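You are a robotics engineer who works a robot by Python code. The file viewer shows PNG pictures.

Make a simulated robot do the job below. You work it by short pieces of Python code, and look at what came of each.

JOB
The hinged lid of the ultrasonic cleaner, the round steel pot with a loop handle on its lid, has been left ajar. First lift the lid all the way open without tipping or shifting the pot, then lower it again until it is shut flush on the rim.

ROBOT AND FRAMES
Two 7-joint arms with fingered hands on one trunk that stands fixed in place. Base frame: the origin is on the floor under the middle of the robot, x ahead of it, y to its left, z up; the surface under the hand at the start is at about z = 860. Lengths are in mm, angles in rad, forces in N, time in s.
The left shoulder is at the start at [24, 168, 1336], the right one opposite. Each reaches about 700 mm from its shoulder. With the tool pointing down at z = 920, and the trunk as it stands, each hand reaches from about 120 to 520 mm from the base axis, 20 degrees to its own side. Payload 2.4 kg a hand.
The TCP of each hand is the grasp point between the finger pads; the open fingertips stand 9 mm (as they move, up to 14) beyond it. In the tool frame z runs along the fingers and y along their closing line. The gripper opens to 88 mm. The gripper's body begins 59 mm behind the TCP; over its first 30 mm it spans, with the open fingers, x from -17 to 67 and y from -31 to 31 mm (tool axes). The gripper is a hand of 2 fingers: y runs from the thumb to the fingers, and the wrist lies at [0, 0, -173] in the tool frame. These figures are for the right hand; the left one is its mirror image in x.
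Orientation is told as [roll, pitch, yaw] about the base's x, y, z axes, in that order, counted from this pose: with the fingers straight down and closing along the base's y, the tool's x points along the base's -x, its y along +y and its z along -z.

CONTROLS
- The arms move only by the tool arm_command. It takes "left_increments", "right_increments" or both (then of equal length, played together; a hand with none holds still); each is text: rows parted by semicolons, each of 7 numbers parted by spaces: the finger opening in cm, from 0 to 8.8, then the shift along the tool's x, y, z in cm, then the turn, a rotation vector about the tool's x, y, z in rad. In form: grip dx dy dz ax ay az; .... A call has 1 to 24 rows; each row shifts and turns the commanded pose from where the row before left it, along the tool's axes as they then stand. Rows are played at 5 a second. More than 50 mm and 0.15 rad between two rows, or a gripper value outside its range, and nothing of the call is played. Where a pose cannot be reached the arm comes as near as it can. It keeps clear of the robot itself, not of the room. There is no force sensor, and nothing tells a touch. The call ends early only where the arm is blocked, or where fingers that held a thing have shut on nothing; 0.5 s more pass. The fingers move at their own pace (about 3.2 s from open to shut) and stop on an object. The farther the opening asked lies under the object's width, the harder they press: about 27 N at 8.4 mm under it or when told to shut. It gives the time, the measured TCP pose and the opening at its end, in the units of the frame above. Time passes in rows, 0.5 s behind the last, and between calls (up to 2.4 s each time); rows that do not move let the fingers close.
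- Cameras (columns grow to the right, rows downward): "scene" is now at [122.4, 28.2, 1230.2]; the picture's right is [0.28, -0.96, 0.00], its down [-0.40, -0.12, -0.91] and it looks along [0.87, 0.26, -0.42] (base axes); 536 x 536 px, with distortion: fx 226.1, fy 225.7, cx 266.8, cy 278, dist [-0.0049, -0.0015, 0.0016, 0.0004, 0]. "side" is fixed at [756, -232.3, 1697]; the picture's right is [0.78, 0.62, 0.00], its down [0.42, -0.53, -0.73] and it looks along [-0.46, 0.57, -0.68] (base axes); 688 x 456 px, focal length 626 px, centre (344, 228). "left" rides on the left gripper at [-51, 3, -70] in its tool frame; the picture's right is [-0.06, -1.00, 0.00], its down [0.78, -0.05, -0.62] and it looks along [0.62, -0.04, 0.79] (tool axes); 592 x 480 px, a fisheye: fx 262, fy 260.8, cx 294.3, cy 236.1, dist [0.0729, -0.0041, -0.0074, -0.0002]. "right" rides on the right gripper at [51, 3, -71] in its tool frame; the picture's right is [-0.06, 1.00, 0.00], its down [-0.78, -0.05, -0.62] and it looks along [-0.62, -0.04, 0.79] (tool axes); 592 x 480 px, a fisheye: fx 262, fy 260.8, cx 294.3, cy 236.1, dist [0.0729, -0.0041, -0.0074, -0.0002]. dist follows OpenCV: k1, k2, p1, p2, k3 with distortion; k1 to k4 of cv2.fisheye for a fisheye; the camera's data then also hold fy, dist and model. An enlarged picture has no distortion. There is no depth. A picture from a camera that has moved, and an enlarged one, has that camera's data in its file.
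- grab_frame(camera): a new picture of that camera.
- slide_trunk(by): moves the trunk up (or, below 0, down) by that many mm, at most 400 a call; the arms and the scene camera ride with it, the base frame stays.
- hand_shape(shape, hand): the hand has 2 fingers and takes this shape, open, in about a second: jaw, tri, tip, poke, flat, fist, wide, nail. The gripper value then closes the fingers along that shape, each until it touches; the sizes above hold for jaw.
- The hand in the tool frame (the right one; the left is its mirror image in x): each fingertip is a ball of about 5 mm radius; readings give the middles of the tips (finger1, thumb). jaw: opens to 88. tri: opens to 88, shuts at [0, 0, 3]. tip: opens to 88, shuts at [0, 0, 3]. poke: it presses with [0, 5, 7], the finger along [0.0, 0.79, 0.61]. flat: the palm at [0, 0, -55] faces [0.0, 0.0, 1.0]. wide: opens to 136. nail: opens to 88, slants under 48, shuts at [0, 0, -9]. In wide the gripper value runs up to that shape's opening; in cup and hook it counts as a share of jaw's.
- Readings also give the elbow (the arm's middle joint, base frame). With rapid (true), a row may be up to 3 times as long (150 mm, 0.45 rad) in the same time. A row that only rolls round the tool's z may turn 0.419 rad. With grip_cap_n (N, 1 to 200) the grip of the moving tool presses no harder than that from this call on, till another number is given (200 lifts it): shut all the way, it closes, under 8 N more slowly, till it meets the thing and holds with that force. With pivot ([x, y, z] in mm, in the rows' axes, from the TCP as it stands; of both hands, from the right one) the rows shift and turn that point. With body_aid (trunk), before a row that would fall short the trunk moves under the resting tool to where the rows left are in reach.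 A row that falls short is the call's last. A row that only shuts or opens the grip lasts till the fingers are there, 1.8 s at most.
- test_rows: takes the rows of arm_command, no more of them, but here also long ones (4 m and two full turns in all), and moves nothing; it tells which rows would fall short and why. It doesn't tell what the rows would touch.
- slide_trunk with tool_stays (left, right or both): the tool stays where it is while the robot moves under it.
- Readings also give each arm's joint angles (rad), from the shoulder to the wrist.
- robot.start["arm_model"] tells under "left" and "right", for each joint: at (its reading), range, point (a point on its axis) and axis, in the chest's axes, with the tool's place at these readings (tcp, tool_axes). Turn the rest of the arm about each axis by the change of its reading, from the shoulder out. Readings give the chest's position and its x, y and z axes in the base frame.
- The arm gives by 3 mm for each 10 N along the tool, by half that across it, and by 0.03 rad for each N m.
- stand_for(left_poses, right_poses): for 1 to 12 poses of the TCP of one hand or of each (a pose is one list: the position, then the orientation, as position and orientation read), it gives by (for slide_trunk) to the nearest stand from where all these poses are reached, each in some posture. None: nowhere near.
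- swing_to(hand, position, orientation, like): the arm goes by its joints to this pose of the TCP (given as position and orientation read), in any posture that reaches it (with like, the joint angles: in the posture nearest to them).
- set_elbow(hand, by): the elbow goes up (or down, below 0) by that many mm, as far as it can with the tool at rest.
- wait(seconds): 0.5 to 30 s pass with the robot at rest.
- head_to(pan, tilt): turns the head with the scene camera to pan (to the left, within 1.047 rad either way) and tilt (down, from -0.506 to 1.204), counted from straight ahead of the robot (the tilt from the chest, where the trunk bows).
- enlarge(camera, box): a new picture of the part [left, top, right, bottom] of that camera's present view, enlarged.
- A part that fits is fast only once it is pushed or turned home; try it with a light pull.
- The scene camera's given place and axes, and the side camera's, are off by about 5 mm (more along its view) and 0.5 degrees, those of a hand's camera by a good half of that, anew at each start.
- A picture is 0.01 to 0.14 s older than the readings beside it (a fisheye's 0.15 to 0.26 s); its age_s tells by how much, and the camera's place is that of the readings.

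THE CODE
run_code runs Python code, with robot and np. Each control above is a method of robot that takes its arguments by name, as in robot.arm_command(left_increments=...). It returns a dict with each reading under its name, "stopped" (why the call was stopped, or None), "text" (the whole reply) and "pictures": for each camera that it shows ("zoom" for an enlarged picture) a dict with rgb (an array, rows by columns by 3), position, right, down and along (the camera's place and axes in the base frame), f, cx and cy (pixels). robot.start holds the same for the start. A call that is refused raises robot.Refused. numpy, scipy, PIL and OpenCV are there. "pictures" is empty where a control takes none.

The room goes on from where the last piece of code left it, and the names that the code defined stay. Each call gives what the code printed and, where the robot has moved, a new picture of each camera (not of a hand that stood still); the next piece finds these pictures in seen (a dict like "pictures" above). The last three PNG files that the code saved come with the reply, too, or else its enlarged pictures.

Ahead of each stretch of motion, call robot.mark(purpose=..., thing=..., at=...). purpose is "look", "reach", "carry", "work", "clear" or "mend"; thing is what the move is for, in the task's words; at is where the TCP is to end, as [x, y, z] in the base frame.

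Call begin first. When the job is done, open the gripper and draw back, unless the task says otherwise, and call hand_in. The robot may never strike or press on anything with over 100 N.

Request:
begin()

```text
The code runs in /workdir/runs/start0.
clock: 0.0
left_position: [258.1, 249.2, 1287.5]
left_orientation: [-0.002, 0.003, 0.0]
left_finger_gap: 87.9
left_shape: jaw
left_fingertips: [[-0.3, 48.8, 3.0], [0.0, -49.9, 3.2]]
left_joint angles: [1.538, 1.304, -0.958, 2.25, -1.204, 2.009, -0.548]
left_elbow: [113.8, 423.6, 1345.9]
right_position: [410.2, -47.2, 1290.2]
right_orientation: [-0.002, -0.001, 0.001]
right_finger_gap: 87.8
right_shape: jaw
right_fingertips: [[-0.2, 49.6, 4.0], [-0.1, -49.2, 3.1]]
right_joint angles: [1.627, 0.365, -1.145, 1.487, 1.571, -2.012, -0.442]
right_elbow: [283.3, -241.3, 1355.4]
trunk travel left (down, up): [-565.0, 285.0]
chest position: [7.8, 1.8, 1335.3]
chest axes: [[0.9998, 0.0002, -0.0193], [-0.0002, 1.0, -0.001], [0.0193, 0.0011, 0.9998]]
head pan, tilt: [0.286, 0.433]
at 0 s; pictures: scene, right, left, side
```

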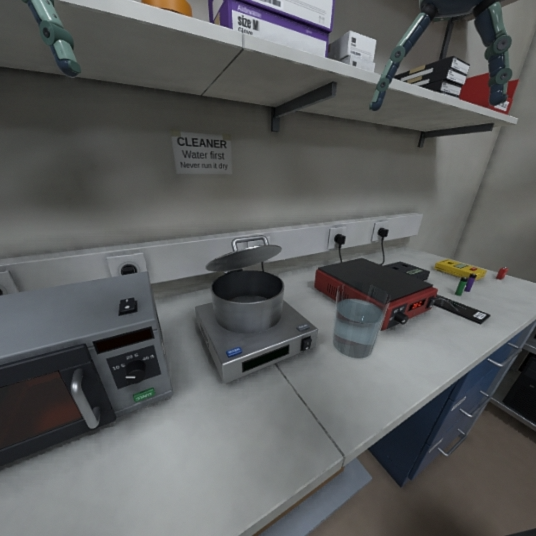

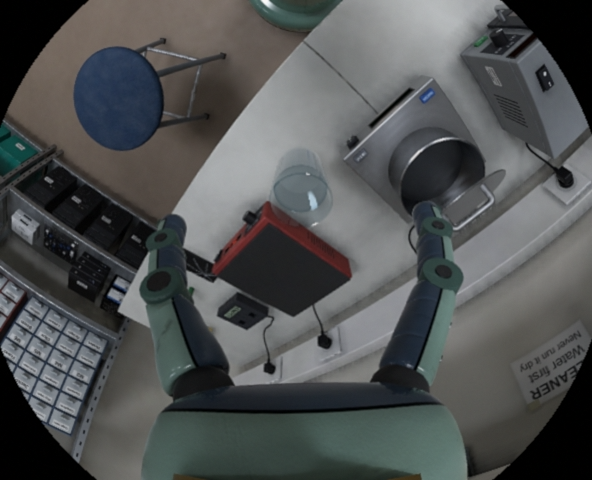

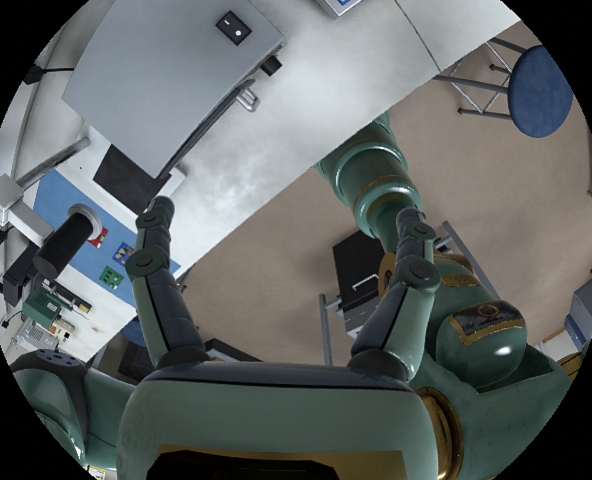

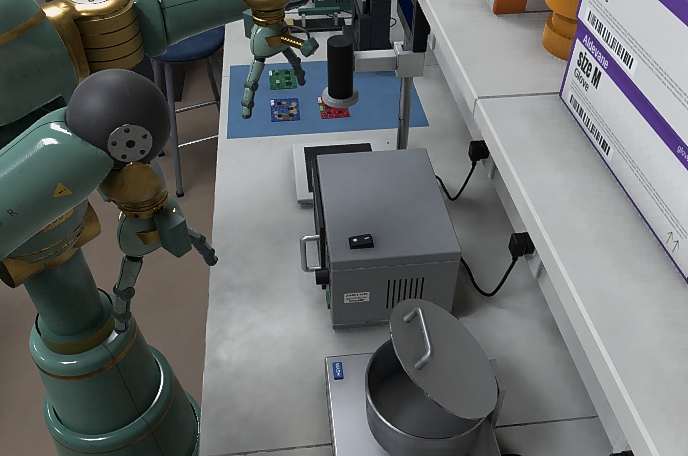

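```python
from PIL import Image
import json
print(robot.start.keys())
for k,v in robot.start['pictures'].items():
    print(k,{a:b for a,b in v.items() if a!='rgb'})
print(json.dumps(robot.start['arm_model']))
z1=robot.enlarge(camera='scene',box=[185,215,315,345])
z2=robot.enlarge(camera='side',box=[345,285,525,456])
z3=robot.enlarge(camera='right',box=[370,110,520,260])
for z in (z1,z2,z3):
    print({a:b for a,b in z['pictures']['zoom'].items() if a!='rgb'}, z['pictures']['zoom']['rgb'].shape)
```

```text
dict_keys(['stopped', 'text', 'clock', 'left_position', 'left_orientation', 'left_finger_gap', 'left_shape', 'left_fingertips', 'left_joint angles', 'left_elbow', 'right_position', 'right_orientation', 'right_finger_gap', 'right_shape', 'right_fingertips', 'right_joint angles', 'right_elbow', 'trunk travel left (down, up)', 'chest position', 'chest axes', 'head pan, tilt', 'pictures', 'arm_model'])
scene {'position': array([ 122.4,   28.2, 1230.2]), 'right': array([ 2.823e-01, -9.593e-01,  1.000e-04]), 'down': array([-0.4047, -0.1192, -0.9066]), 'along': array([ 0.8698,  0.2559, -0.4219]), 'f': 226.1, 'cx': 266.8, 'cy': 278.0, 'fy': 225.7, 'dist': array([-0.0049, -0.0015,  0.0016,  0.0004,  0.    ]), 'model': 'radial', 'age_s': 0.024}
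right {'position': array([ 360.1,  -44.2, 1361.7]), 'right': array([0.0608, 0.9981, 0.    ]), 'down': array([ 0.7851, -0.0479,  0.6174]), 'along': array([ 0.6163, -0.0375, -0.7867]), 'f': 262.0, 'cx': 294.3, 'cy': 236.1, 'fy': 260.8, 'dist': array([ 0.0729, -0.0041, -0.0074, -0.0002]), 'model': 'fisheye', 'age_s': 0.179}
left {'position': array([ 309.7,  251.8, 1357.6]), 'right': array([ 6.250e-02, -9.981e-01,  6.000e-04]), 'down': array([-0.7839, -0.0487,  0.6189]), 'along': array([-0.6177, -0.0391, -0.7854]), 'f': 262.0, 'cx': 294.3, 'cy': 236.1, 'fy': 260.8, 'dist': array([ 0.0729, -0.0041, -0.0074, -0.0002]), 'model': 'fisheye', 'age_s': 0.236}
side {'position': array([ 756. , -232.3, 1697. ]), 'right': array([0.7817, 0.6237, 0.    ]), 'down': array([ 0.4244, -0.532 , -0.7327]), 'along': array([-0.457 ,  0.5728, -0.6805]), 'f': 626.4, 'cx': 344.0, 'cy': 228.0, 'age_s': 0.091}
{"left": {"at": [1.53764, 1.30446, -0.95784, 2.24955, -1.20393, 2.00887, -0.54716], "range": [[-1.15192, 2.96706], [-0.40143, 2.56563], [-2.56563, 2.56563], [0.03491, 2.51327], [-2.86234, 2.86234], [-2.00713, 2.00713], [-3.00197, 3.00197]], "point": [[15.9, 102.3, 0.5], [15.9, 166.4, 0.5], [37.2, 244.7, 0.0], [109.1, 421.4, 13.8], [165.6, 376.5, 57.8], [244.0, 245.2, 131.3], [245.2, 245.2, 76.3]], "axis": [[0.0, -1.0, -0.001], [0.03, -0.001, 0.9995], [-0.263, -0.9648, 0.0069], [0.5303, -0.1505, -0.8344], [-0.4622, 0.7737, -0.4333], [0.8537, 0.5205, 0.0187], [-0.0213, -0.001, 0.9998]], "slides": [false, false, false, false, false, false, false], "tcp": [247.7, 245.3, -41.7], "tool_axes": [[-0.9998, -0.0002, -0.0213], [-0.0002, 1.0, 0.001], [0.0213, 0.001, -0.9998]]}, "right": {"at": [1.62717, 0.36408, -1.14441, 1.48685, 1.5701, -2.01219, -0.44087], "range": [[-1.15192, 2.96706], [-0.40143, 2.56563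], [-2.56563, 2.56563], [0.03491, 2.51327], [-2.86234, 2.86234], [-2.00713, 2.00713], [-3.00197, 3.00197]], "point": [[15.9, -105.1, 0.2], [15.9, -169.2, 0.2], [91.5, -198.1, 4.6], [276.3, -242.1, 27.0], [331.2, -188.6, 62.3], [395.0, -49.8, 136.3], [396.2, -49.8, 81.4]], "axis": [[0.0, -1.0, -0.001], [0.0594, 0.001, -0.9982], [0.9328, -0.3561, 0.0552], [-0.2011, -0.3874, 0.8997], [0.3761, 0.8176, 0.4361], [0.9043, -0.4264, 0.0194], [0.0218, 0.0007, -0.9998]], "slides": [false, false, false, false, false, false, false], "tcp": [398.8, -49.7, -36.7], "tool_axes": [[-0.9998, -0.0005, -0.0218], [-0.0005, 1.0, 0.0007], [0.0218, 0.0007, -0.9998]]}}
{'position': array([ 122.4,   28.2, 1230.2]), 'right': array([ 2.823e-01, -9.593e-01,  1.000e-04]), 'down': array([-0.4047, -0.1192, -0.9066]), 'along': array([ 0.8698,  0.2559, -0.4219]), 'f': 929.6, 'cx': 337.3, 'cy': 260.2, 'age_s': 0.024} (536, 536, 3)
{'position': array([ 756. , -232.3, 1697. ]), 'right': array([0.7817, 0.6237, 0.    ]), 'down': array([ 0.4244, -0.532 , -0.7327]), 'along': array([-0.457 ,  0.5728, -0.6805]), 'f': 1670.5, 'cx': 101.3, 'cy': -152.0, 'age_s': 0.091} (456, 688, 3)
{'position': array([ 360.1,  -44.2, 1361.7]), 'right': array([0.0608, 0.9981, 0.    ]), 'down': array([ 0.7851, -0.0479,  0.6174]), 'along': array([ 0.6163, -0.0375, -0.7867]), 'f': 667.0, 'cx': -197.6, 'cy': 479.0, 'age_s': 0.179} (592, 592, 3)
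at 0 s; pictures: 002_zoom.png, 003_zoom.png, 004_zoom.png
```

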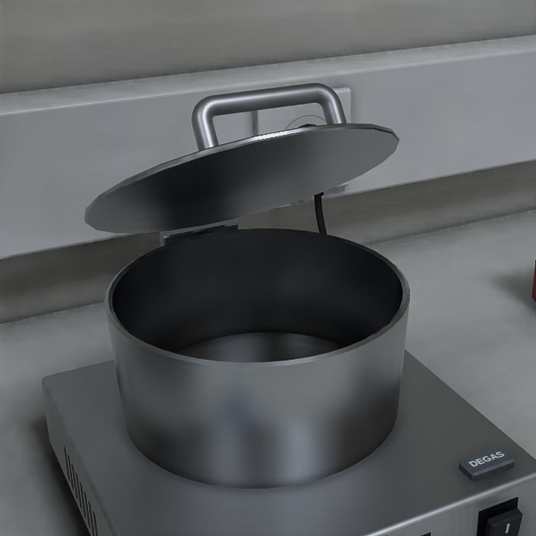

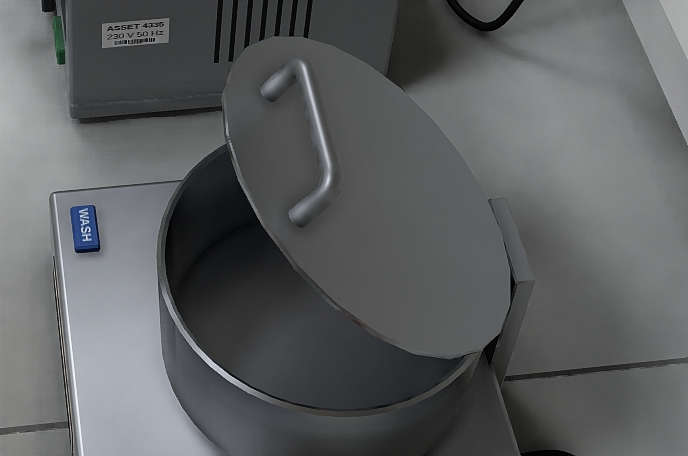

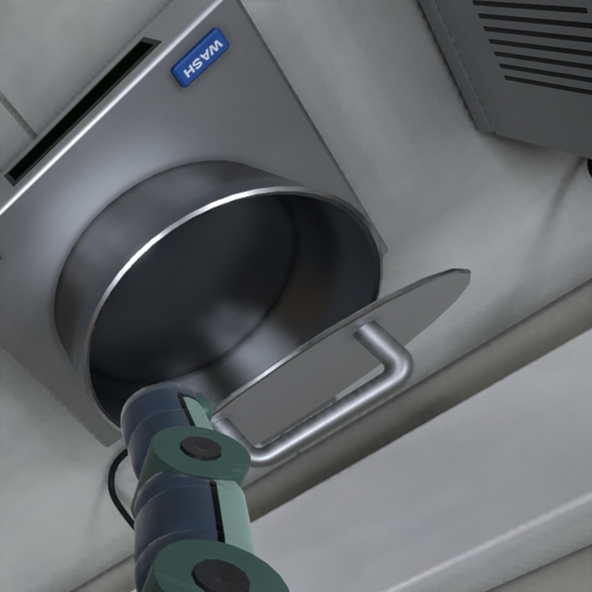

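```python
import cv2
from scipy.optimize import least_squares
from scipy.spatial.transform import Rotation as Rot
Z1,Z2,Z3=[z['pictures']['zoom'] for z in (z1,z2,z3)]
def ray(c,uv):
    u,v=uv
    if c.get('model')=='fisheye':
        K=np.array([[c['f'],0,c['cx']],[0,c['fy'],c['cy']],[0,0,1]])
        x,y=cv2.fisheye.undistortPoints(np.array([[[u,v]]],float),K,np.array(c['dist']))[0,0]
    elif c.get('model')=='radial':
        K=np.array([[c['f'],0,c['cx']],[0,c['fy'],c['cy']],[0,0,1]])
        x,y=cv2.undistortPoints(np.array([[[u,v]]],float),K,np.array(c['dist']))[0,0]
    else:
        x=(u-c['cx'])/c['f'];y=(v-c['cy'])/c.get('fy',c['f'])
    d=x*np.array(c['right'])+y*np.array(c['down'])+np.array(c['along'])
    return np.array(c['position'],float),d/np.linalg.norm(d)
def proj(c,P):
    P=np.atleast_2d(P)-np.array(c['position'])
    X=np.stack([P@np.array(c['right']),P@np.array(c['down']),P@np.array(c['along'])],1)
    if c.get('model')=='fisheye':
        r=np.hypot(X[:,0],X[:,1]);th=np.arctan2(r,X[:,2]);k=c['dist']
        td=th*(1+k[0]*th**2+k[1]*th**4+k[2]*th**6+k[3]*th**8)
        return np.stack([c['f']*td*X[:,0]/r+c['cx'],c['fy']*td*X[:,1]/r+c['cy']],1)
    if c.get('model')=='radial':
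        K=np.array([[c['f'],0,c['cx']],[0,c['fy'],c['cy']],[0,0,1]])
        return cv2.projectPoints(X,np.zeros(3),np.zeros(3),K,np.array(c['dist']))[0][:,0]
    return np.stack([c['f']*X[:,0]/X[:,2]+c['cx'],c.get('fy',c['f'])*X[:,1]/X[:,2]+c['cy']],1)
def tri(obs):
    A=np.zeros((3,3));b=np.zeros(3)
    for c,uv in obs:
        o,d=ray(c,uv);M=np.eye(3)-np.outer(d,d);A+=M;b+=M@o
    p=np.linalg.solve(A,b)
    return p,[round(float(np.linalg.norm(np.cross(p-ray(c,uv)[0],ray(c,uv)[1]))),1) for c,uv in obs]
def onz(c,uv,z):
    o,d=ray(c,uv);return o+d*(z-o[2])/d[2]
np.set_printoptions(precision=3,suppress=True)
print(tri([(Z1,(203,107)),(Z2,(299,67)),(Z3,(402,370))]))
print(tri([(Z1,(326,93)),(Z2,(332,187)),(Z3,(255,457))]))
print(tri([(Z2,(268,93)),(Z3,(364,331))]))
print('wash',tri([(Z2,(85,227)),(Z3,(201,57)),(robot.start['pictures']['scene'],(234,352))]))
for n,Z in (('a',Z1),('b',Z2),('c',Z3)):
    im=Image.fromarray(Z['rgb']);im.resize((im.width*2,im.height*2),Image.LANCZOS).save(n+'.png')
```

```text
(array([ 518.982,  209.006, 1106.042]), [4.3, 2.4, 2.8])
(array([ 565.851,  163.161, 1104.247]), [4.0, 2.3, 3.5])
(array([ 509.127,  201.744, 1082.702]), [0.2, 0.2])
wash (array([418.674, 177.208, 922.686]), [1.5, 1.5, 3.0])
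at 0 s; pictures: a.png, b.png, c.png
```

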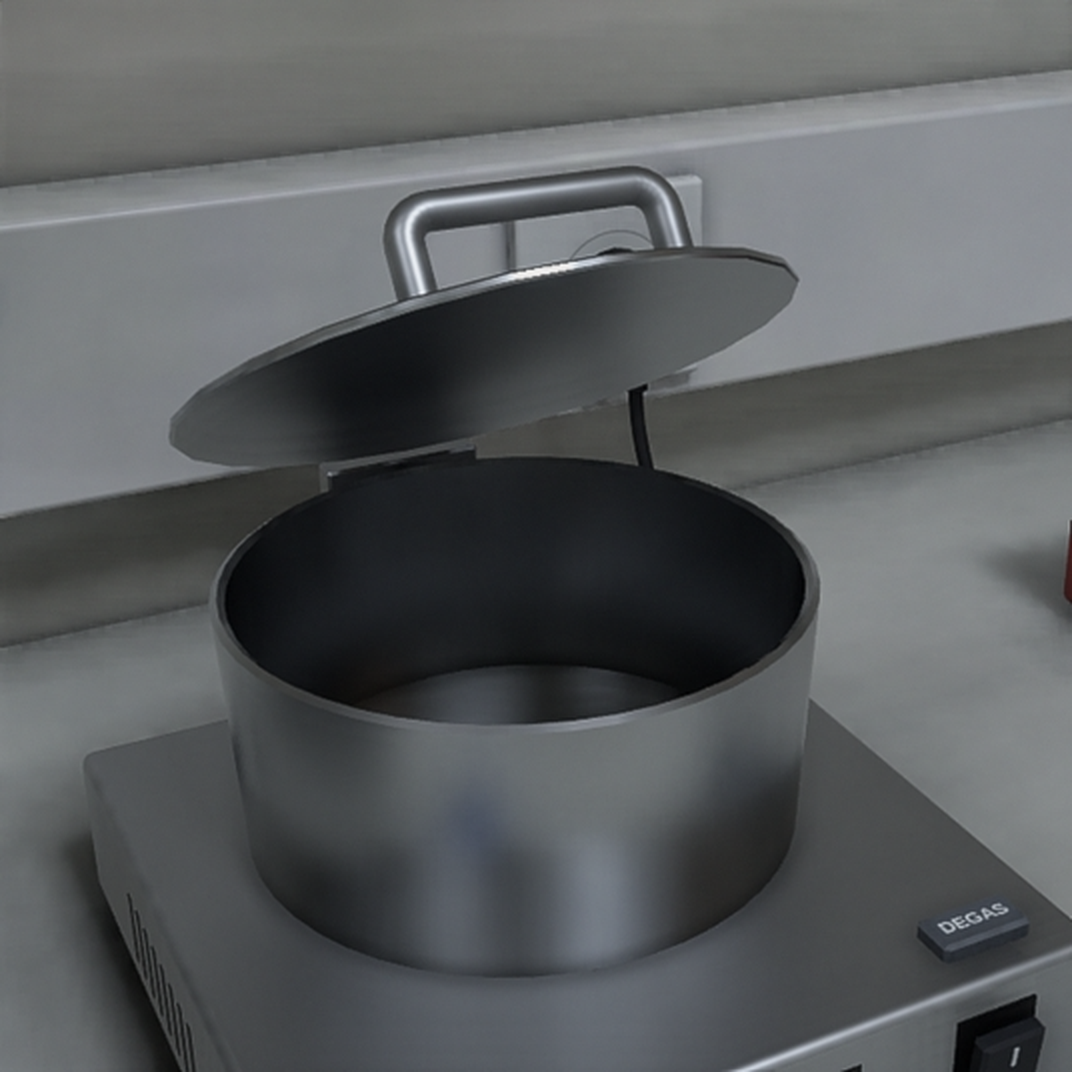

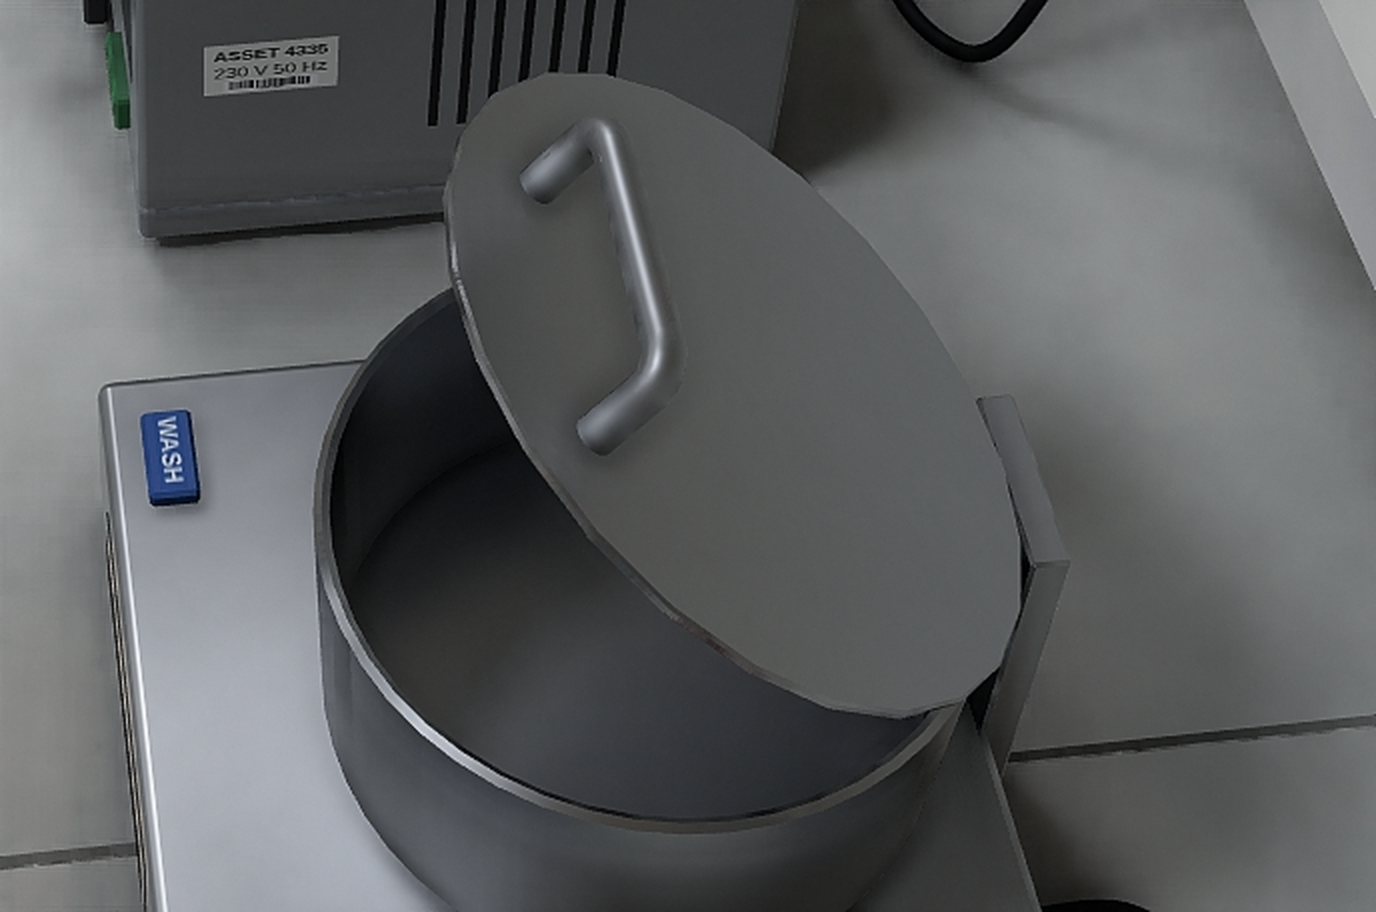

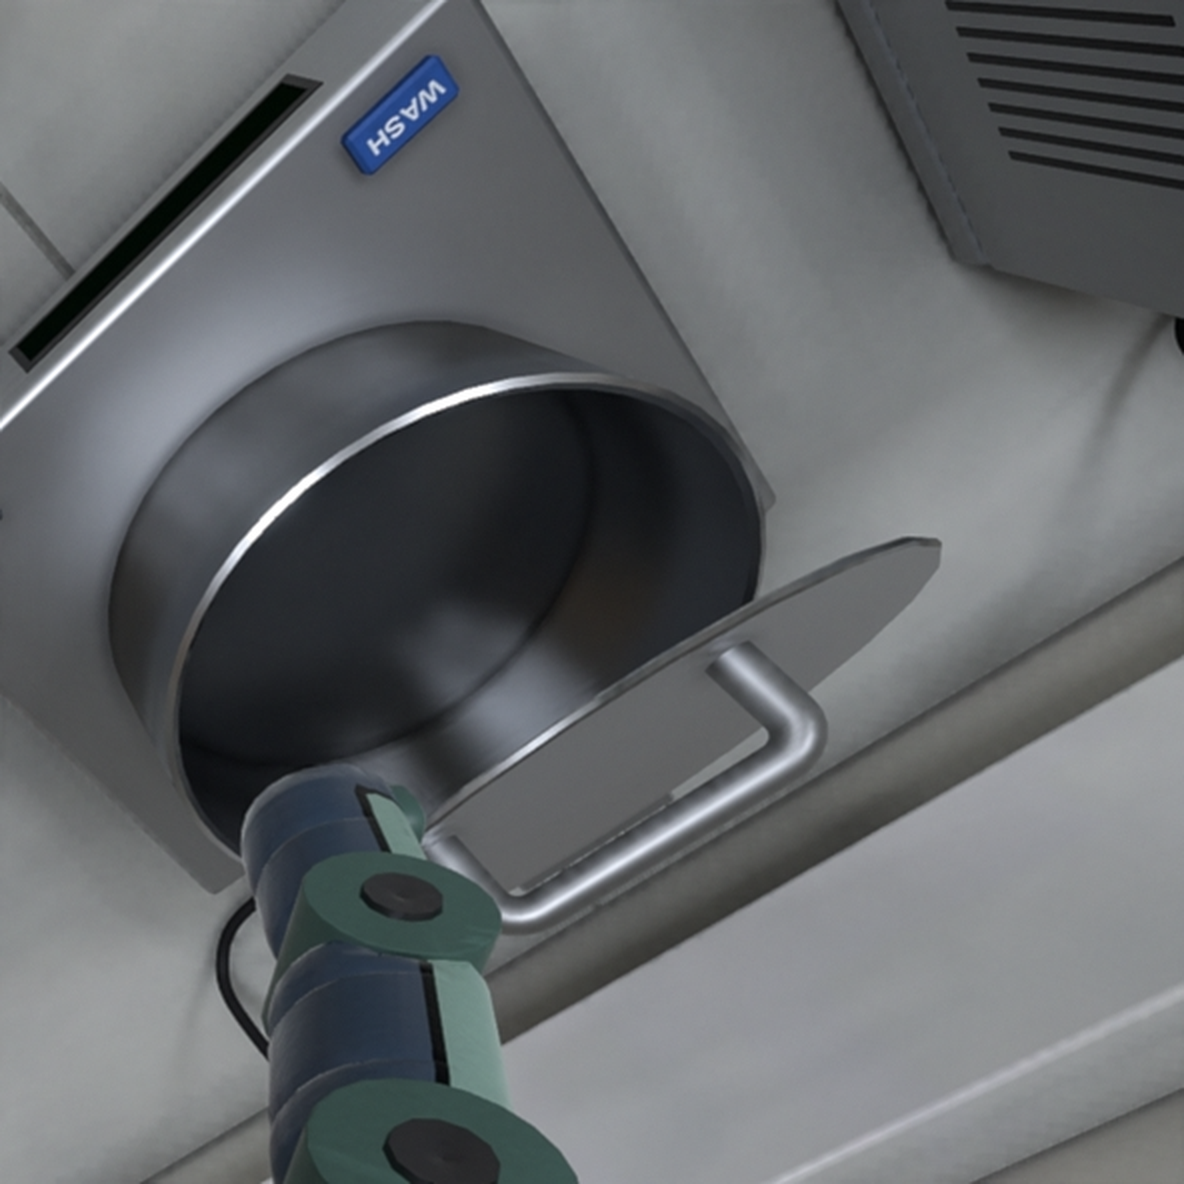

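```python
from PIL import ImageDraw
def h2(L): return (np.array(L,float)+0.5)/2-0.5
def adj(c,d):
    c=dict(c);Rm=Rot.from_rotvec(d[3:]).as_matrix()
    c['position']=np.array(c['position'])+d[:3]
    for k in('right','down','along'): c[k]=Rm@np.array(c[k])
    return c
names=['px','py','zr','R','psi','lu','lz','th','RL','t','a','w','h','zb','bu0','bu1','bw','bz']
x0=np.array([540,185,1005,80,0.75,30,60,0.65,80,3,45,32,28,920,85,95,25,0.])
ph=np.linspace(0,2*np.pi,361)
def model(x):
    m=dict(zip(names,x));u=np.array([np.cos(m['psi']),np.sin(m['psi']),0]);v=np.array([-u[1],u[0],0]);z=np.array([0,0,1.])
    C=np.array([m['px'],m['py'],m['zr']])
    circ=lambda c,a,b,r:c+r*(np.outer(np.cos(ph),a)+np.outer(np.sin(ph),b))
    th=m['th'];e=-u*np.cos(th)+z*np.sin(th);n=u*np.sin(th)+z*np.cos(th)
    L=C+u*m['lu']+z*m['lz']
    o={'rim':circ(C,u,v,m['R']),'lb':circ(L,e,v,m['RL']),'lt':circ(L+n*m['t'],e,v,m['RL']),'bot':circ(np.array([m['px'],m['py'],m['zb']]),u,v,m['R'])}
    F=L+n*m['t']+e*m['a'];s=np.linspace(0,1,60)[:,None]
    o['fL']=(F+v*m['w'])[None];o['fR']=(F-v*m['w'])[None]
    o['legL']=o['fL']+s*n*m['h'];o['legR']=o['fR']+s*n*m['h'];o['bar']=F+n*m['h']+v*m['w']*(2*s-1)
    for nm,uu,sg in(('b0L','bu0',1),('b1L','bu1',1),('b0R','bu0',-1),('b1R','bu1',-1)):
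        o[nm]=(C+u*m[uu]+sg*v*m['bw']+z*m['bz'])[None]
    return o
obs=[(0,'rim',h2([(210,603),(232,553),(265,522),(540,456),(650,468),(750,503),(805,552),(820,590),(520,735),(400,728)])),
(0,'lb',h2([(170,440),(190,460),(240,467),(320,463),(475,439),(640,386),(740,335),(797,287)])),
(0,'lt',h2([(175,415),(240,366),(330,322),(440,289),(560,260),(700,247),(780,257)])),
(0,'bot',h2([(260,875),(330,938),(430,970),(530,977),(650,958),(750,905),(790,850)])),
(0,'bar',h2([(450,209),(530,197),(620,186)])),(0,'legL',h2([(407,250),(416,290)])),(0,'legR',h2([(666,215),(673,243)])),
(1,'rim',h2([(314,500),(325,430),(365,360),(420,308),(322,580),(370,680),(440,755),(540,808),(680,833),(800,820),(900,775)])),
(1,'lt',h2([(550,73),(610,74),(700,108),(775,155),(865,243),(940,343),(1000,460),(1021,560),(1005,660)])),
(1,'lb',h2([(444,210),(470,345),(525,455),(590,540),(680,625),(750,675),(830,708)])),
(1,'fL',h2([(537,186)])),(1,'fR',h2([(596,436)])),(1,'bar',h2([(617,180),(640,260),(657,320)])),(1,'legL',h2([(570,158)])),(1,'legR',h2([(635,403)])),
(1,'b0L',h2([(977,398)])),(1,'b1L',h2([(1013,394)])),(1,'b1R',h2([(1070,561)])),(1,'b0R',h2([(1031,564)])),
(0,'b0L',h2([(328,472)])),(0,'b0R',h2([(476,447)])),
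(2,'rim',h2([(170,700),(190,620),(240,540),(320,465),(420,405),(520,376),(600,374),(680,395),(745,450),(765,520),(172,770),(197,830)])),
(2,'bot',h2([(110,620),(135,520),(200,425),(300,352),(420,321)])),
(2,'lb',h2([(905,537),(830,565),(750,603),(600,692),(450,800)])),
(2,'lt',h2([(940,570),(900,615),(815,688),(680,785),(941,548)])),
(2,'fL',h2([(729,660)])),(2,'legL',h2([(775,703)])),(2,'bar',h2([(750,782),(660,838),(570,893)])),(2,'legR',h2([(452,857)])),
]
cams0=[Z1,Z2,Z3]
def dist_curve(uv,pts):
    if len(uv)==1: return (pts-uv).ravel()
    a=uv[:-1];b=uv[1:];d=b-a;out=[]
    for p in pts:
        t=np.clip(((p-a)*d).sum(1)/(d*d).sum(1),0,1);q=a+d*t[:,None];r=np.linalg.norm(q-p,axis=1);i=r.argmin()
        out.append(r[i]*np.sign(d[i,0]*(p-a[i])[1]-d[i,1]*(p-a[i])[0]))
    return np.array(out)
N=len(names)
sig=[np.array([4,4,4,.007,.007,.007]),np.array([4,4,4,.007,.007,.007]),np.array([2,2,2,.004,.004,.004])]
def res(X):
    o=model(X[:N]);cs=[adj(c,X[N+6*i:N+6*i+6]*sig[i]) for i,c in enumerate(cams0)]
    r=[dist_curve(proj(cs[i],o[k]),p)/0.8 for i,k,p in obs]
    return np.concatenate(r+[X[N:]])
S=least_squares(res,np.r_[x0,np.zeros(18)],loss='soft_l1',x_scale=np.r_[[1,1,1,1,.01,1,1,.01],np.ones(N-8),np.ones(18)])
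cov=np.linalg.inv(S.jac.T@S.jac)
for n,a,b in zip(names,S.x,np.sqrt(np.diag(cov))): print(n,round(a,3),round(b,3))
print(S.x[N:].reshape(3,6),np.sqrt(np.mean(S.fun**2)))
o=model(S.x[:N]);print(o['bar'].mean(0))
cs=[adj(c,S.x[N+6*i:N+6*i+6]*sig[i]) for i,c in enumerate(cams0)]
def overlay(c,o,fn,k=2):
    im=Image.fromarray(c['rgb']);im=im.resize((im.width*k,im.height*k),Image.LANCZOS);d=ImageDraw.Draw(im)
    for nm,P in o.items():
        for p in (proj(c,P)[::3]+0.5)*k-0.5: d.ellipse([p[0]-1,p[1]-1,p[0]+1,p[1]+1],fill='red')
    im.save(fn)
for n,c in zip('abc',cs): overlay(c,o,n+'.png')
```

```text
px 553.8 2.624
py 198.047 3.113
zr 985.933 4.667
R 83.841 0.685
psi 0.786 0.004
lu 14.533 0.425
lz 55.67 0.586
th 0.619 0.004
RL 86.14 0.715
t 3.241 0.344
a 55.299 0.639
w 34.729 0.309
h 25.732 0.33
zb 915.528 5.155
bu0 88.161 0.935
bu1 97.721 0.96
bw 24.367 0.286
bz 1.615 0.654
[[ 0.216 -0.02  -1.845 -2.045  0.593  0.249]
 [ 0.223  0.207 -0.39  -0.634  0.142 -0.264]
 [-0.219 -0.092  0.793 -2.466  1.004 -0.101]] 1.3252481106551957
[ 544.144  188.373 1097.3  ]
at 0 s; pictures: a.png, b.png, c.png
```

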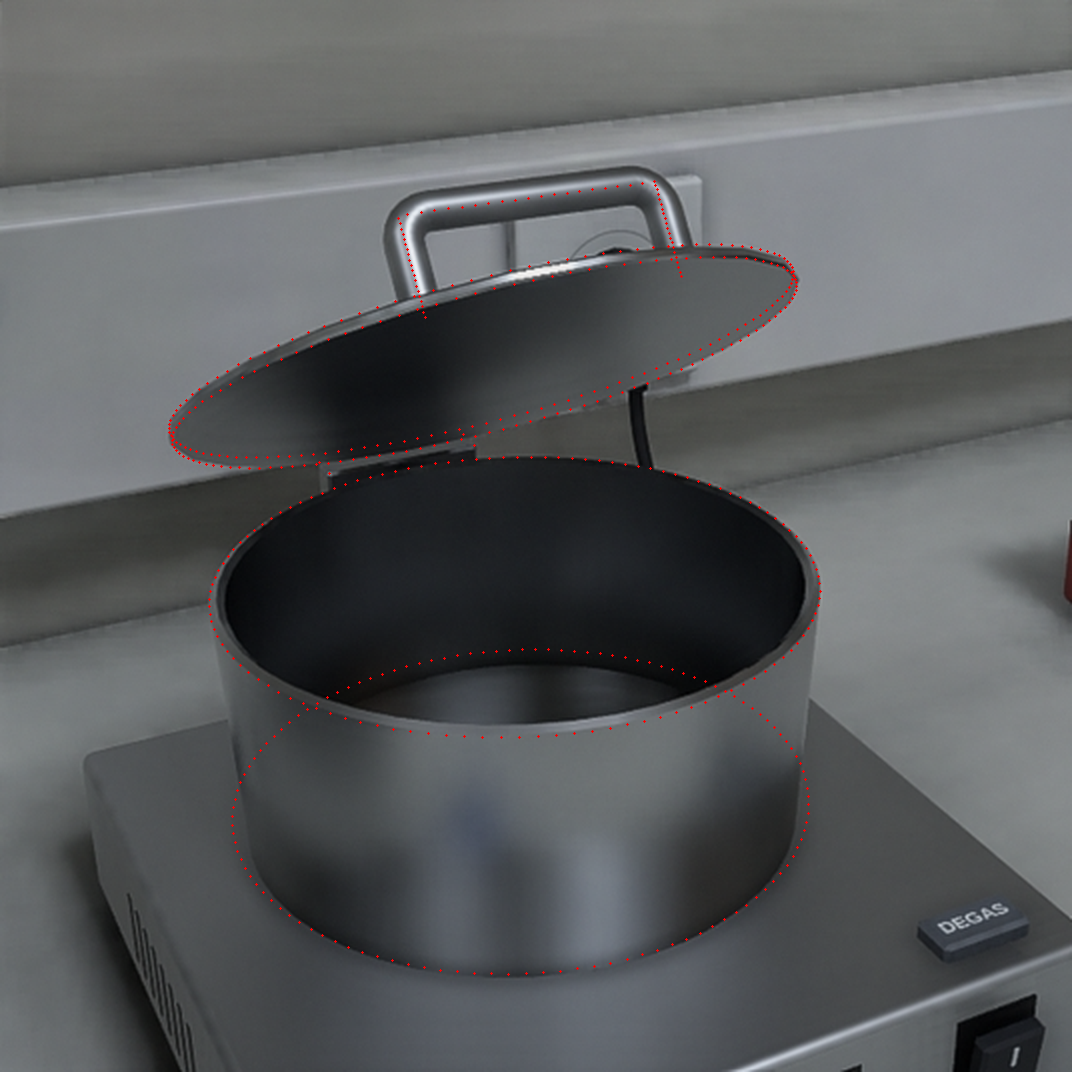

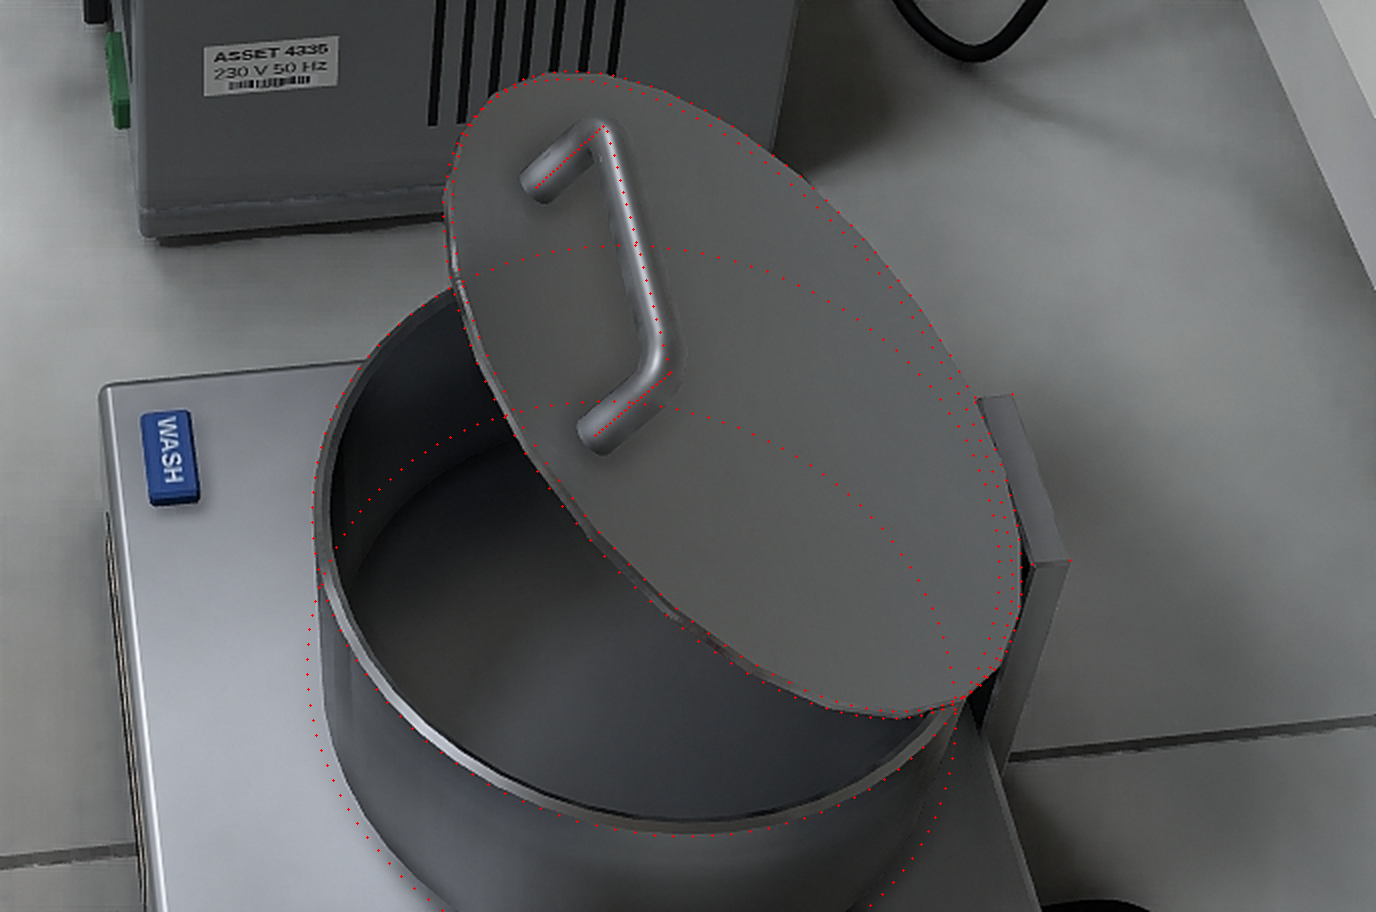

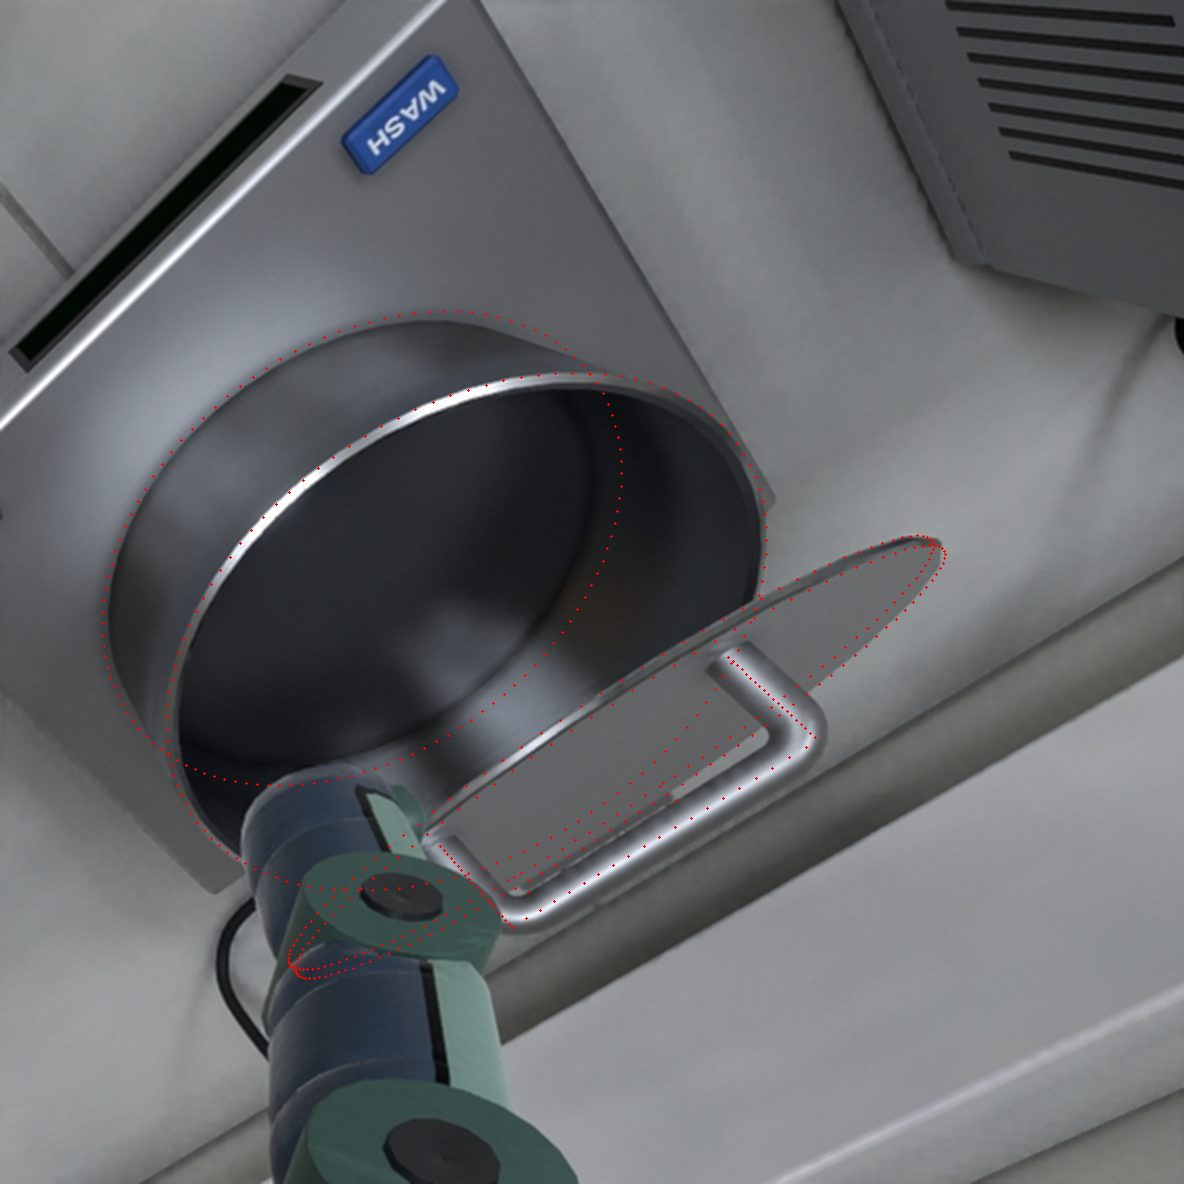

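```python
names.append('Rb');N=len(names)
_model=model
def model(x):
    o=_model(x);m=dict(zip(names,x));c=np.array([m['px'],m['py'],m['zb']]);o['bot']=c+(o['bot']-c)*m['Rb']/m['R'];return o
X0=np.r_[S.x[:N-1],80,np.zeros(18)]
S=least_squares(res,X0,loss='soft_l1',x_scale=np.r_[[1,1,1,1,.01,1,1,.01],np.ones(N-8),np.ones(18)])
cov=np.linalg.inv(S.jac.T@S.jac)
for n,a,b in zip(names,S.x,np.sqrt(np.diag(cov))): print(n,round(a,3),round(b,3))
print(S.x[N:].reshape(3,6),np.sqrt(np.mean(S.fun**2)))
o=model(S.x[:N]);print(o['bar'].mean(0))
m=dict(zip(names,S.x));U=np.array([np.cos(m['psi']),np.sin(m['psi']),0]);V=np.array([-U[1],U[0],0]);ZZ=np.array([0,0,1.]);C=np.array([m['px'],m['py'],0])
loc=lambda p:np.array([(p-C)@U,(p-C)@V,p[2]])
th=m['th'];Rm=np.array([[np.cos(th),np.sin(th)],[-np.sin(th),np.cos(th)]])
for g in (0,1,2):
    print('hinge',g,np.linalg.solve(np.eye(2)-Rm,np.array([m['lu'],m['lz']])-Rm@np.array([0,g])))
P=robot.start['pictures']
p,e=tri([(P['scene'],(243,35)),(P['side'],(476,98))]);print('shelf seam top',loc(p),e)
p,e=tri([(P['scene'],(243,49)),(P['side'],(473,114))]);print('shelf seam bottom',loc(p),e)
p,e=tri([(P['scene'],(128,270)),(P['side'],(520,244)),(P['right'],(565,177))]);print('plug',loc(p),e)
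p,e=tri([(P['scene'],(232,174)),(P['right'],(510,365))]);print('sign',loc(p),e)
p,e=tri([(P['scene'],(343,457)),(P['right'],(304,41)),(P['left'],(440,72))]);print('bench edge',loc(p),e)
p,e=tri([(P['scene'],(363,297)),(P['right'],(303,197))]);print('beaker',p,loc(p),e)
z4=robot.enlarge(camera='scene',box=[160,0,400,240])
z5=robot.enlarge(camera='side',box=[460,340,536,416])
z6=robot.enlarge(camera='scene',box=[205,235,295,325])
```

```text
px 554.391 2.464
py 198.693 2.984
zr 989.182 4.294
R 83.754 0.66
psi 0.786 0.004
lu 14.327 0.407
lz 55.495 0.564
th 0.615 0.003
RL 85.933 0.694
t 3.276 0.324
a 55.115 0.611
w 34.667 0.304
h 25.62 0.322
zb 914.265 4.815
bu0 87.938 0.897
bu1 97.478 0.918
bw 24.332 0.28
bz 2.0 0.634
Rb 79.669 0.778
[[ 0.35   0.103 -1.694 -1.497  0.135  0.137]
 [ 0.027  0.014 -0.176 -0.177 -0.078 -0.224]
 [-0.182 -0.059  0.605 -1.26  -0.095  0.085]] 0.9227077417774542
[ 544.469  188.76  1100.067]
hinge 0 [94.597  5.175]
hinge 1 [93.021  5.675]
hinge 2 [91.446  6.175]
shelf seam top [  -1.915   -5.474 1421.719] [0.9, 0.9]
shelf seam bottom [  -1.889   -4.703 1405.474] [0.7, 0.7]
plug [ 196.692  236.164 1001.676] [9.8, 5.6, 5.2]
sign [ 265.21   -76.82  1226.856] [2.1, 2.1]
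bench edge [-316.414    1.621  856.072] [3.5, 3.3, 6.4]
beaker [ 564.809  -44.892 1000.291] [-164.972 -179.517 1000.291] [2.0, 2.0]
at 0 s; pictures: 005_zoom.png, 006_zoom.png, 007_zoom.png
```

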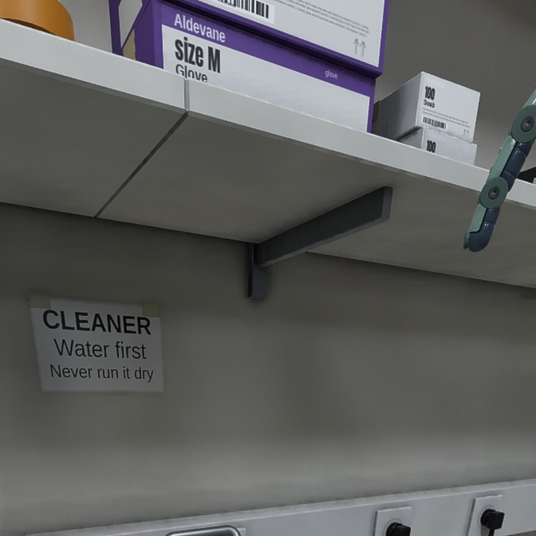

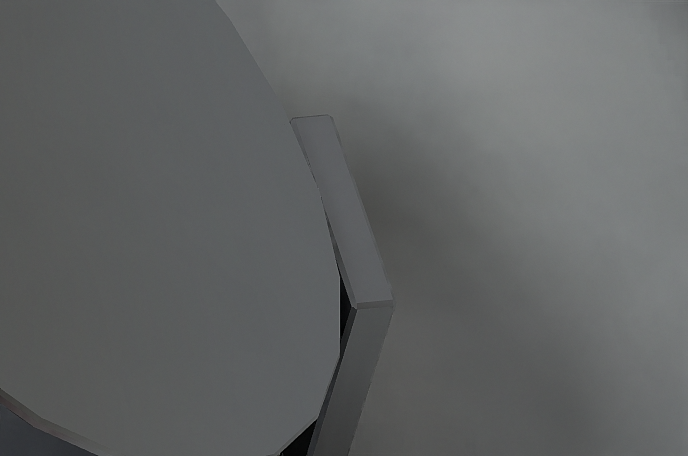

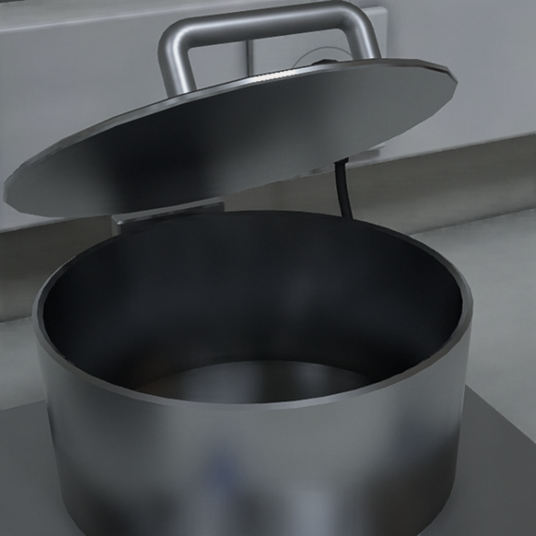

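```python
R0=np.diag([-1.,1,-1])
def rpy2R(r): return Rot.from_euler('xyz',r).as_matrix()@R0
def R2rpy(R): return Rot.from_matrix(R@R0.T).as_euler('xyz')
H=C+U*93+ZZ*997
def lidf(th):
    return -U*np.cos(th)+ZZ*np.sin(th),U*np.sin(th)+ZZ*np.cos(th)
def mkR(z,y):
    z=z/np.linalg.norm(z);y=y-z*(y@z);y/=np.linalg.norm(y);return np.stack([np.cross(y,z),y,z],1)
for d in (35,60,75,90,100,110):
    e,n=lidf(np.radians(d));p=H+148*e+24*n
    for g in (0,45,90):
        z=-(e*np.cos(np.radians(g))+V*np.sin(np.radians(g)))
        try:
            r=robot.stand_for(left_poses=[list(map(float,np.r_[p+V*(35 if g==90 else 10),R2rpy(mkR(z,n))]))]);print(d,g,p,r['text'][:200].replace('\n',' | '))
        except robot.Refused as ex: print(d,g,ex)
for x in (690,710,730,780,850):
    for zz in (1150,900):
        r=robot.stand_for(left_poses=[[x,168,zz,0,-1.5,0]]);print(x,zz,r['text'][:200].replace('\n',' | '))
for nm,ob in dict(mwFR=[(P['scene'],(156,316)),(P['side'],(331,262)),(P['left'],(287,40)),(P['right'],(535,37))],mwBR=[(P['scene'],(148,272)),(P['side'],(461,253))],mwFL=[(P['side'],(318,155)),(P['left'],(155,179))]).items():
    p,e=tri(ob);print(nm,p,loc(p),e)
```

```text
35 0 [ 544.166  188.456 1101.549] by: -100.0
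35 45 [ 544.166  188.456 1101.549] by: 0.0
35 90 [ 544.166  188.456 1101.549] by: -200.0
60 0 [ 582.508  226.84  1137.172] by: -100.0
60 45 [ 582.508  226.84  1137.172] by: -100.0
60 90 [ 582.508  226.84  1137.172] by: -200.0
75 0 [ 609.428  253.79  1146.169] by: None
75 45 [ 609.428  253.79  1146.169] by: -100.0
75 90 [ 609.428  253.79  1146.169] by: -200.0
90 0 [ 637.077  281.469 1145.   ] by: None
90 45 [ 637.077  281.469 1145.   ] by: None
solution.py:74: UserWarning: Gimbal lock detected. Setting third angle to zero since it is not possible to uniquely determine all angles.
90 90 [ 637.077  281.469 1145.   ] by: None
100 0 [ 654.982  299.394 1138.584] by: None
100 45 [ 654.982  299.394 1138.584] by: None
100 90 [ 654.982  299.394 1138.584] by: None
110 0 [ 671.828  316.258 1127.866] by: None
110 45 [ 671.828  316.258 1127.866] by: None
110 90 [ 671.828  316.258 1127.866] by: None
690 1150 by: -200.0
690 900 by: -500.0
710 1150 by: None
710 900 by: -500.0
730 1150 by: None
730 900 by: -500.0
780 1150 by: None
780 900 by: None
850 1150 by: None
850 900 by: None
mwFR [ 325.413  257.757 1046.188] [-120.036  203.742 1046.188] [9.3, 20.3, 3.3, 28.0]
mwBR [ 479.101  396.817 1034.285] [  86.962  193.286 1034.285] [4.0, 4.0]
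mwFL [ 147.597  449.951 1027.743] [-109.726  465.374 1027.743] [3.4, 3.4]
at 0 s; pictures: scene, side
```

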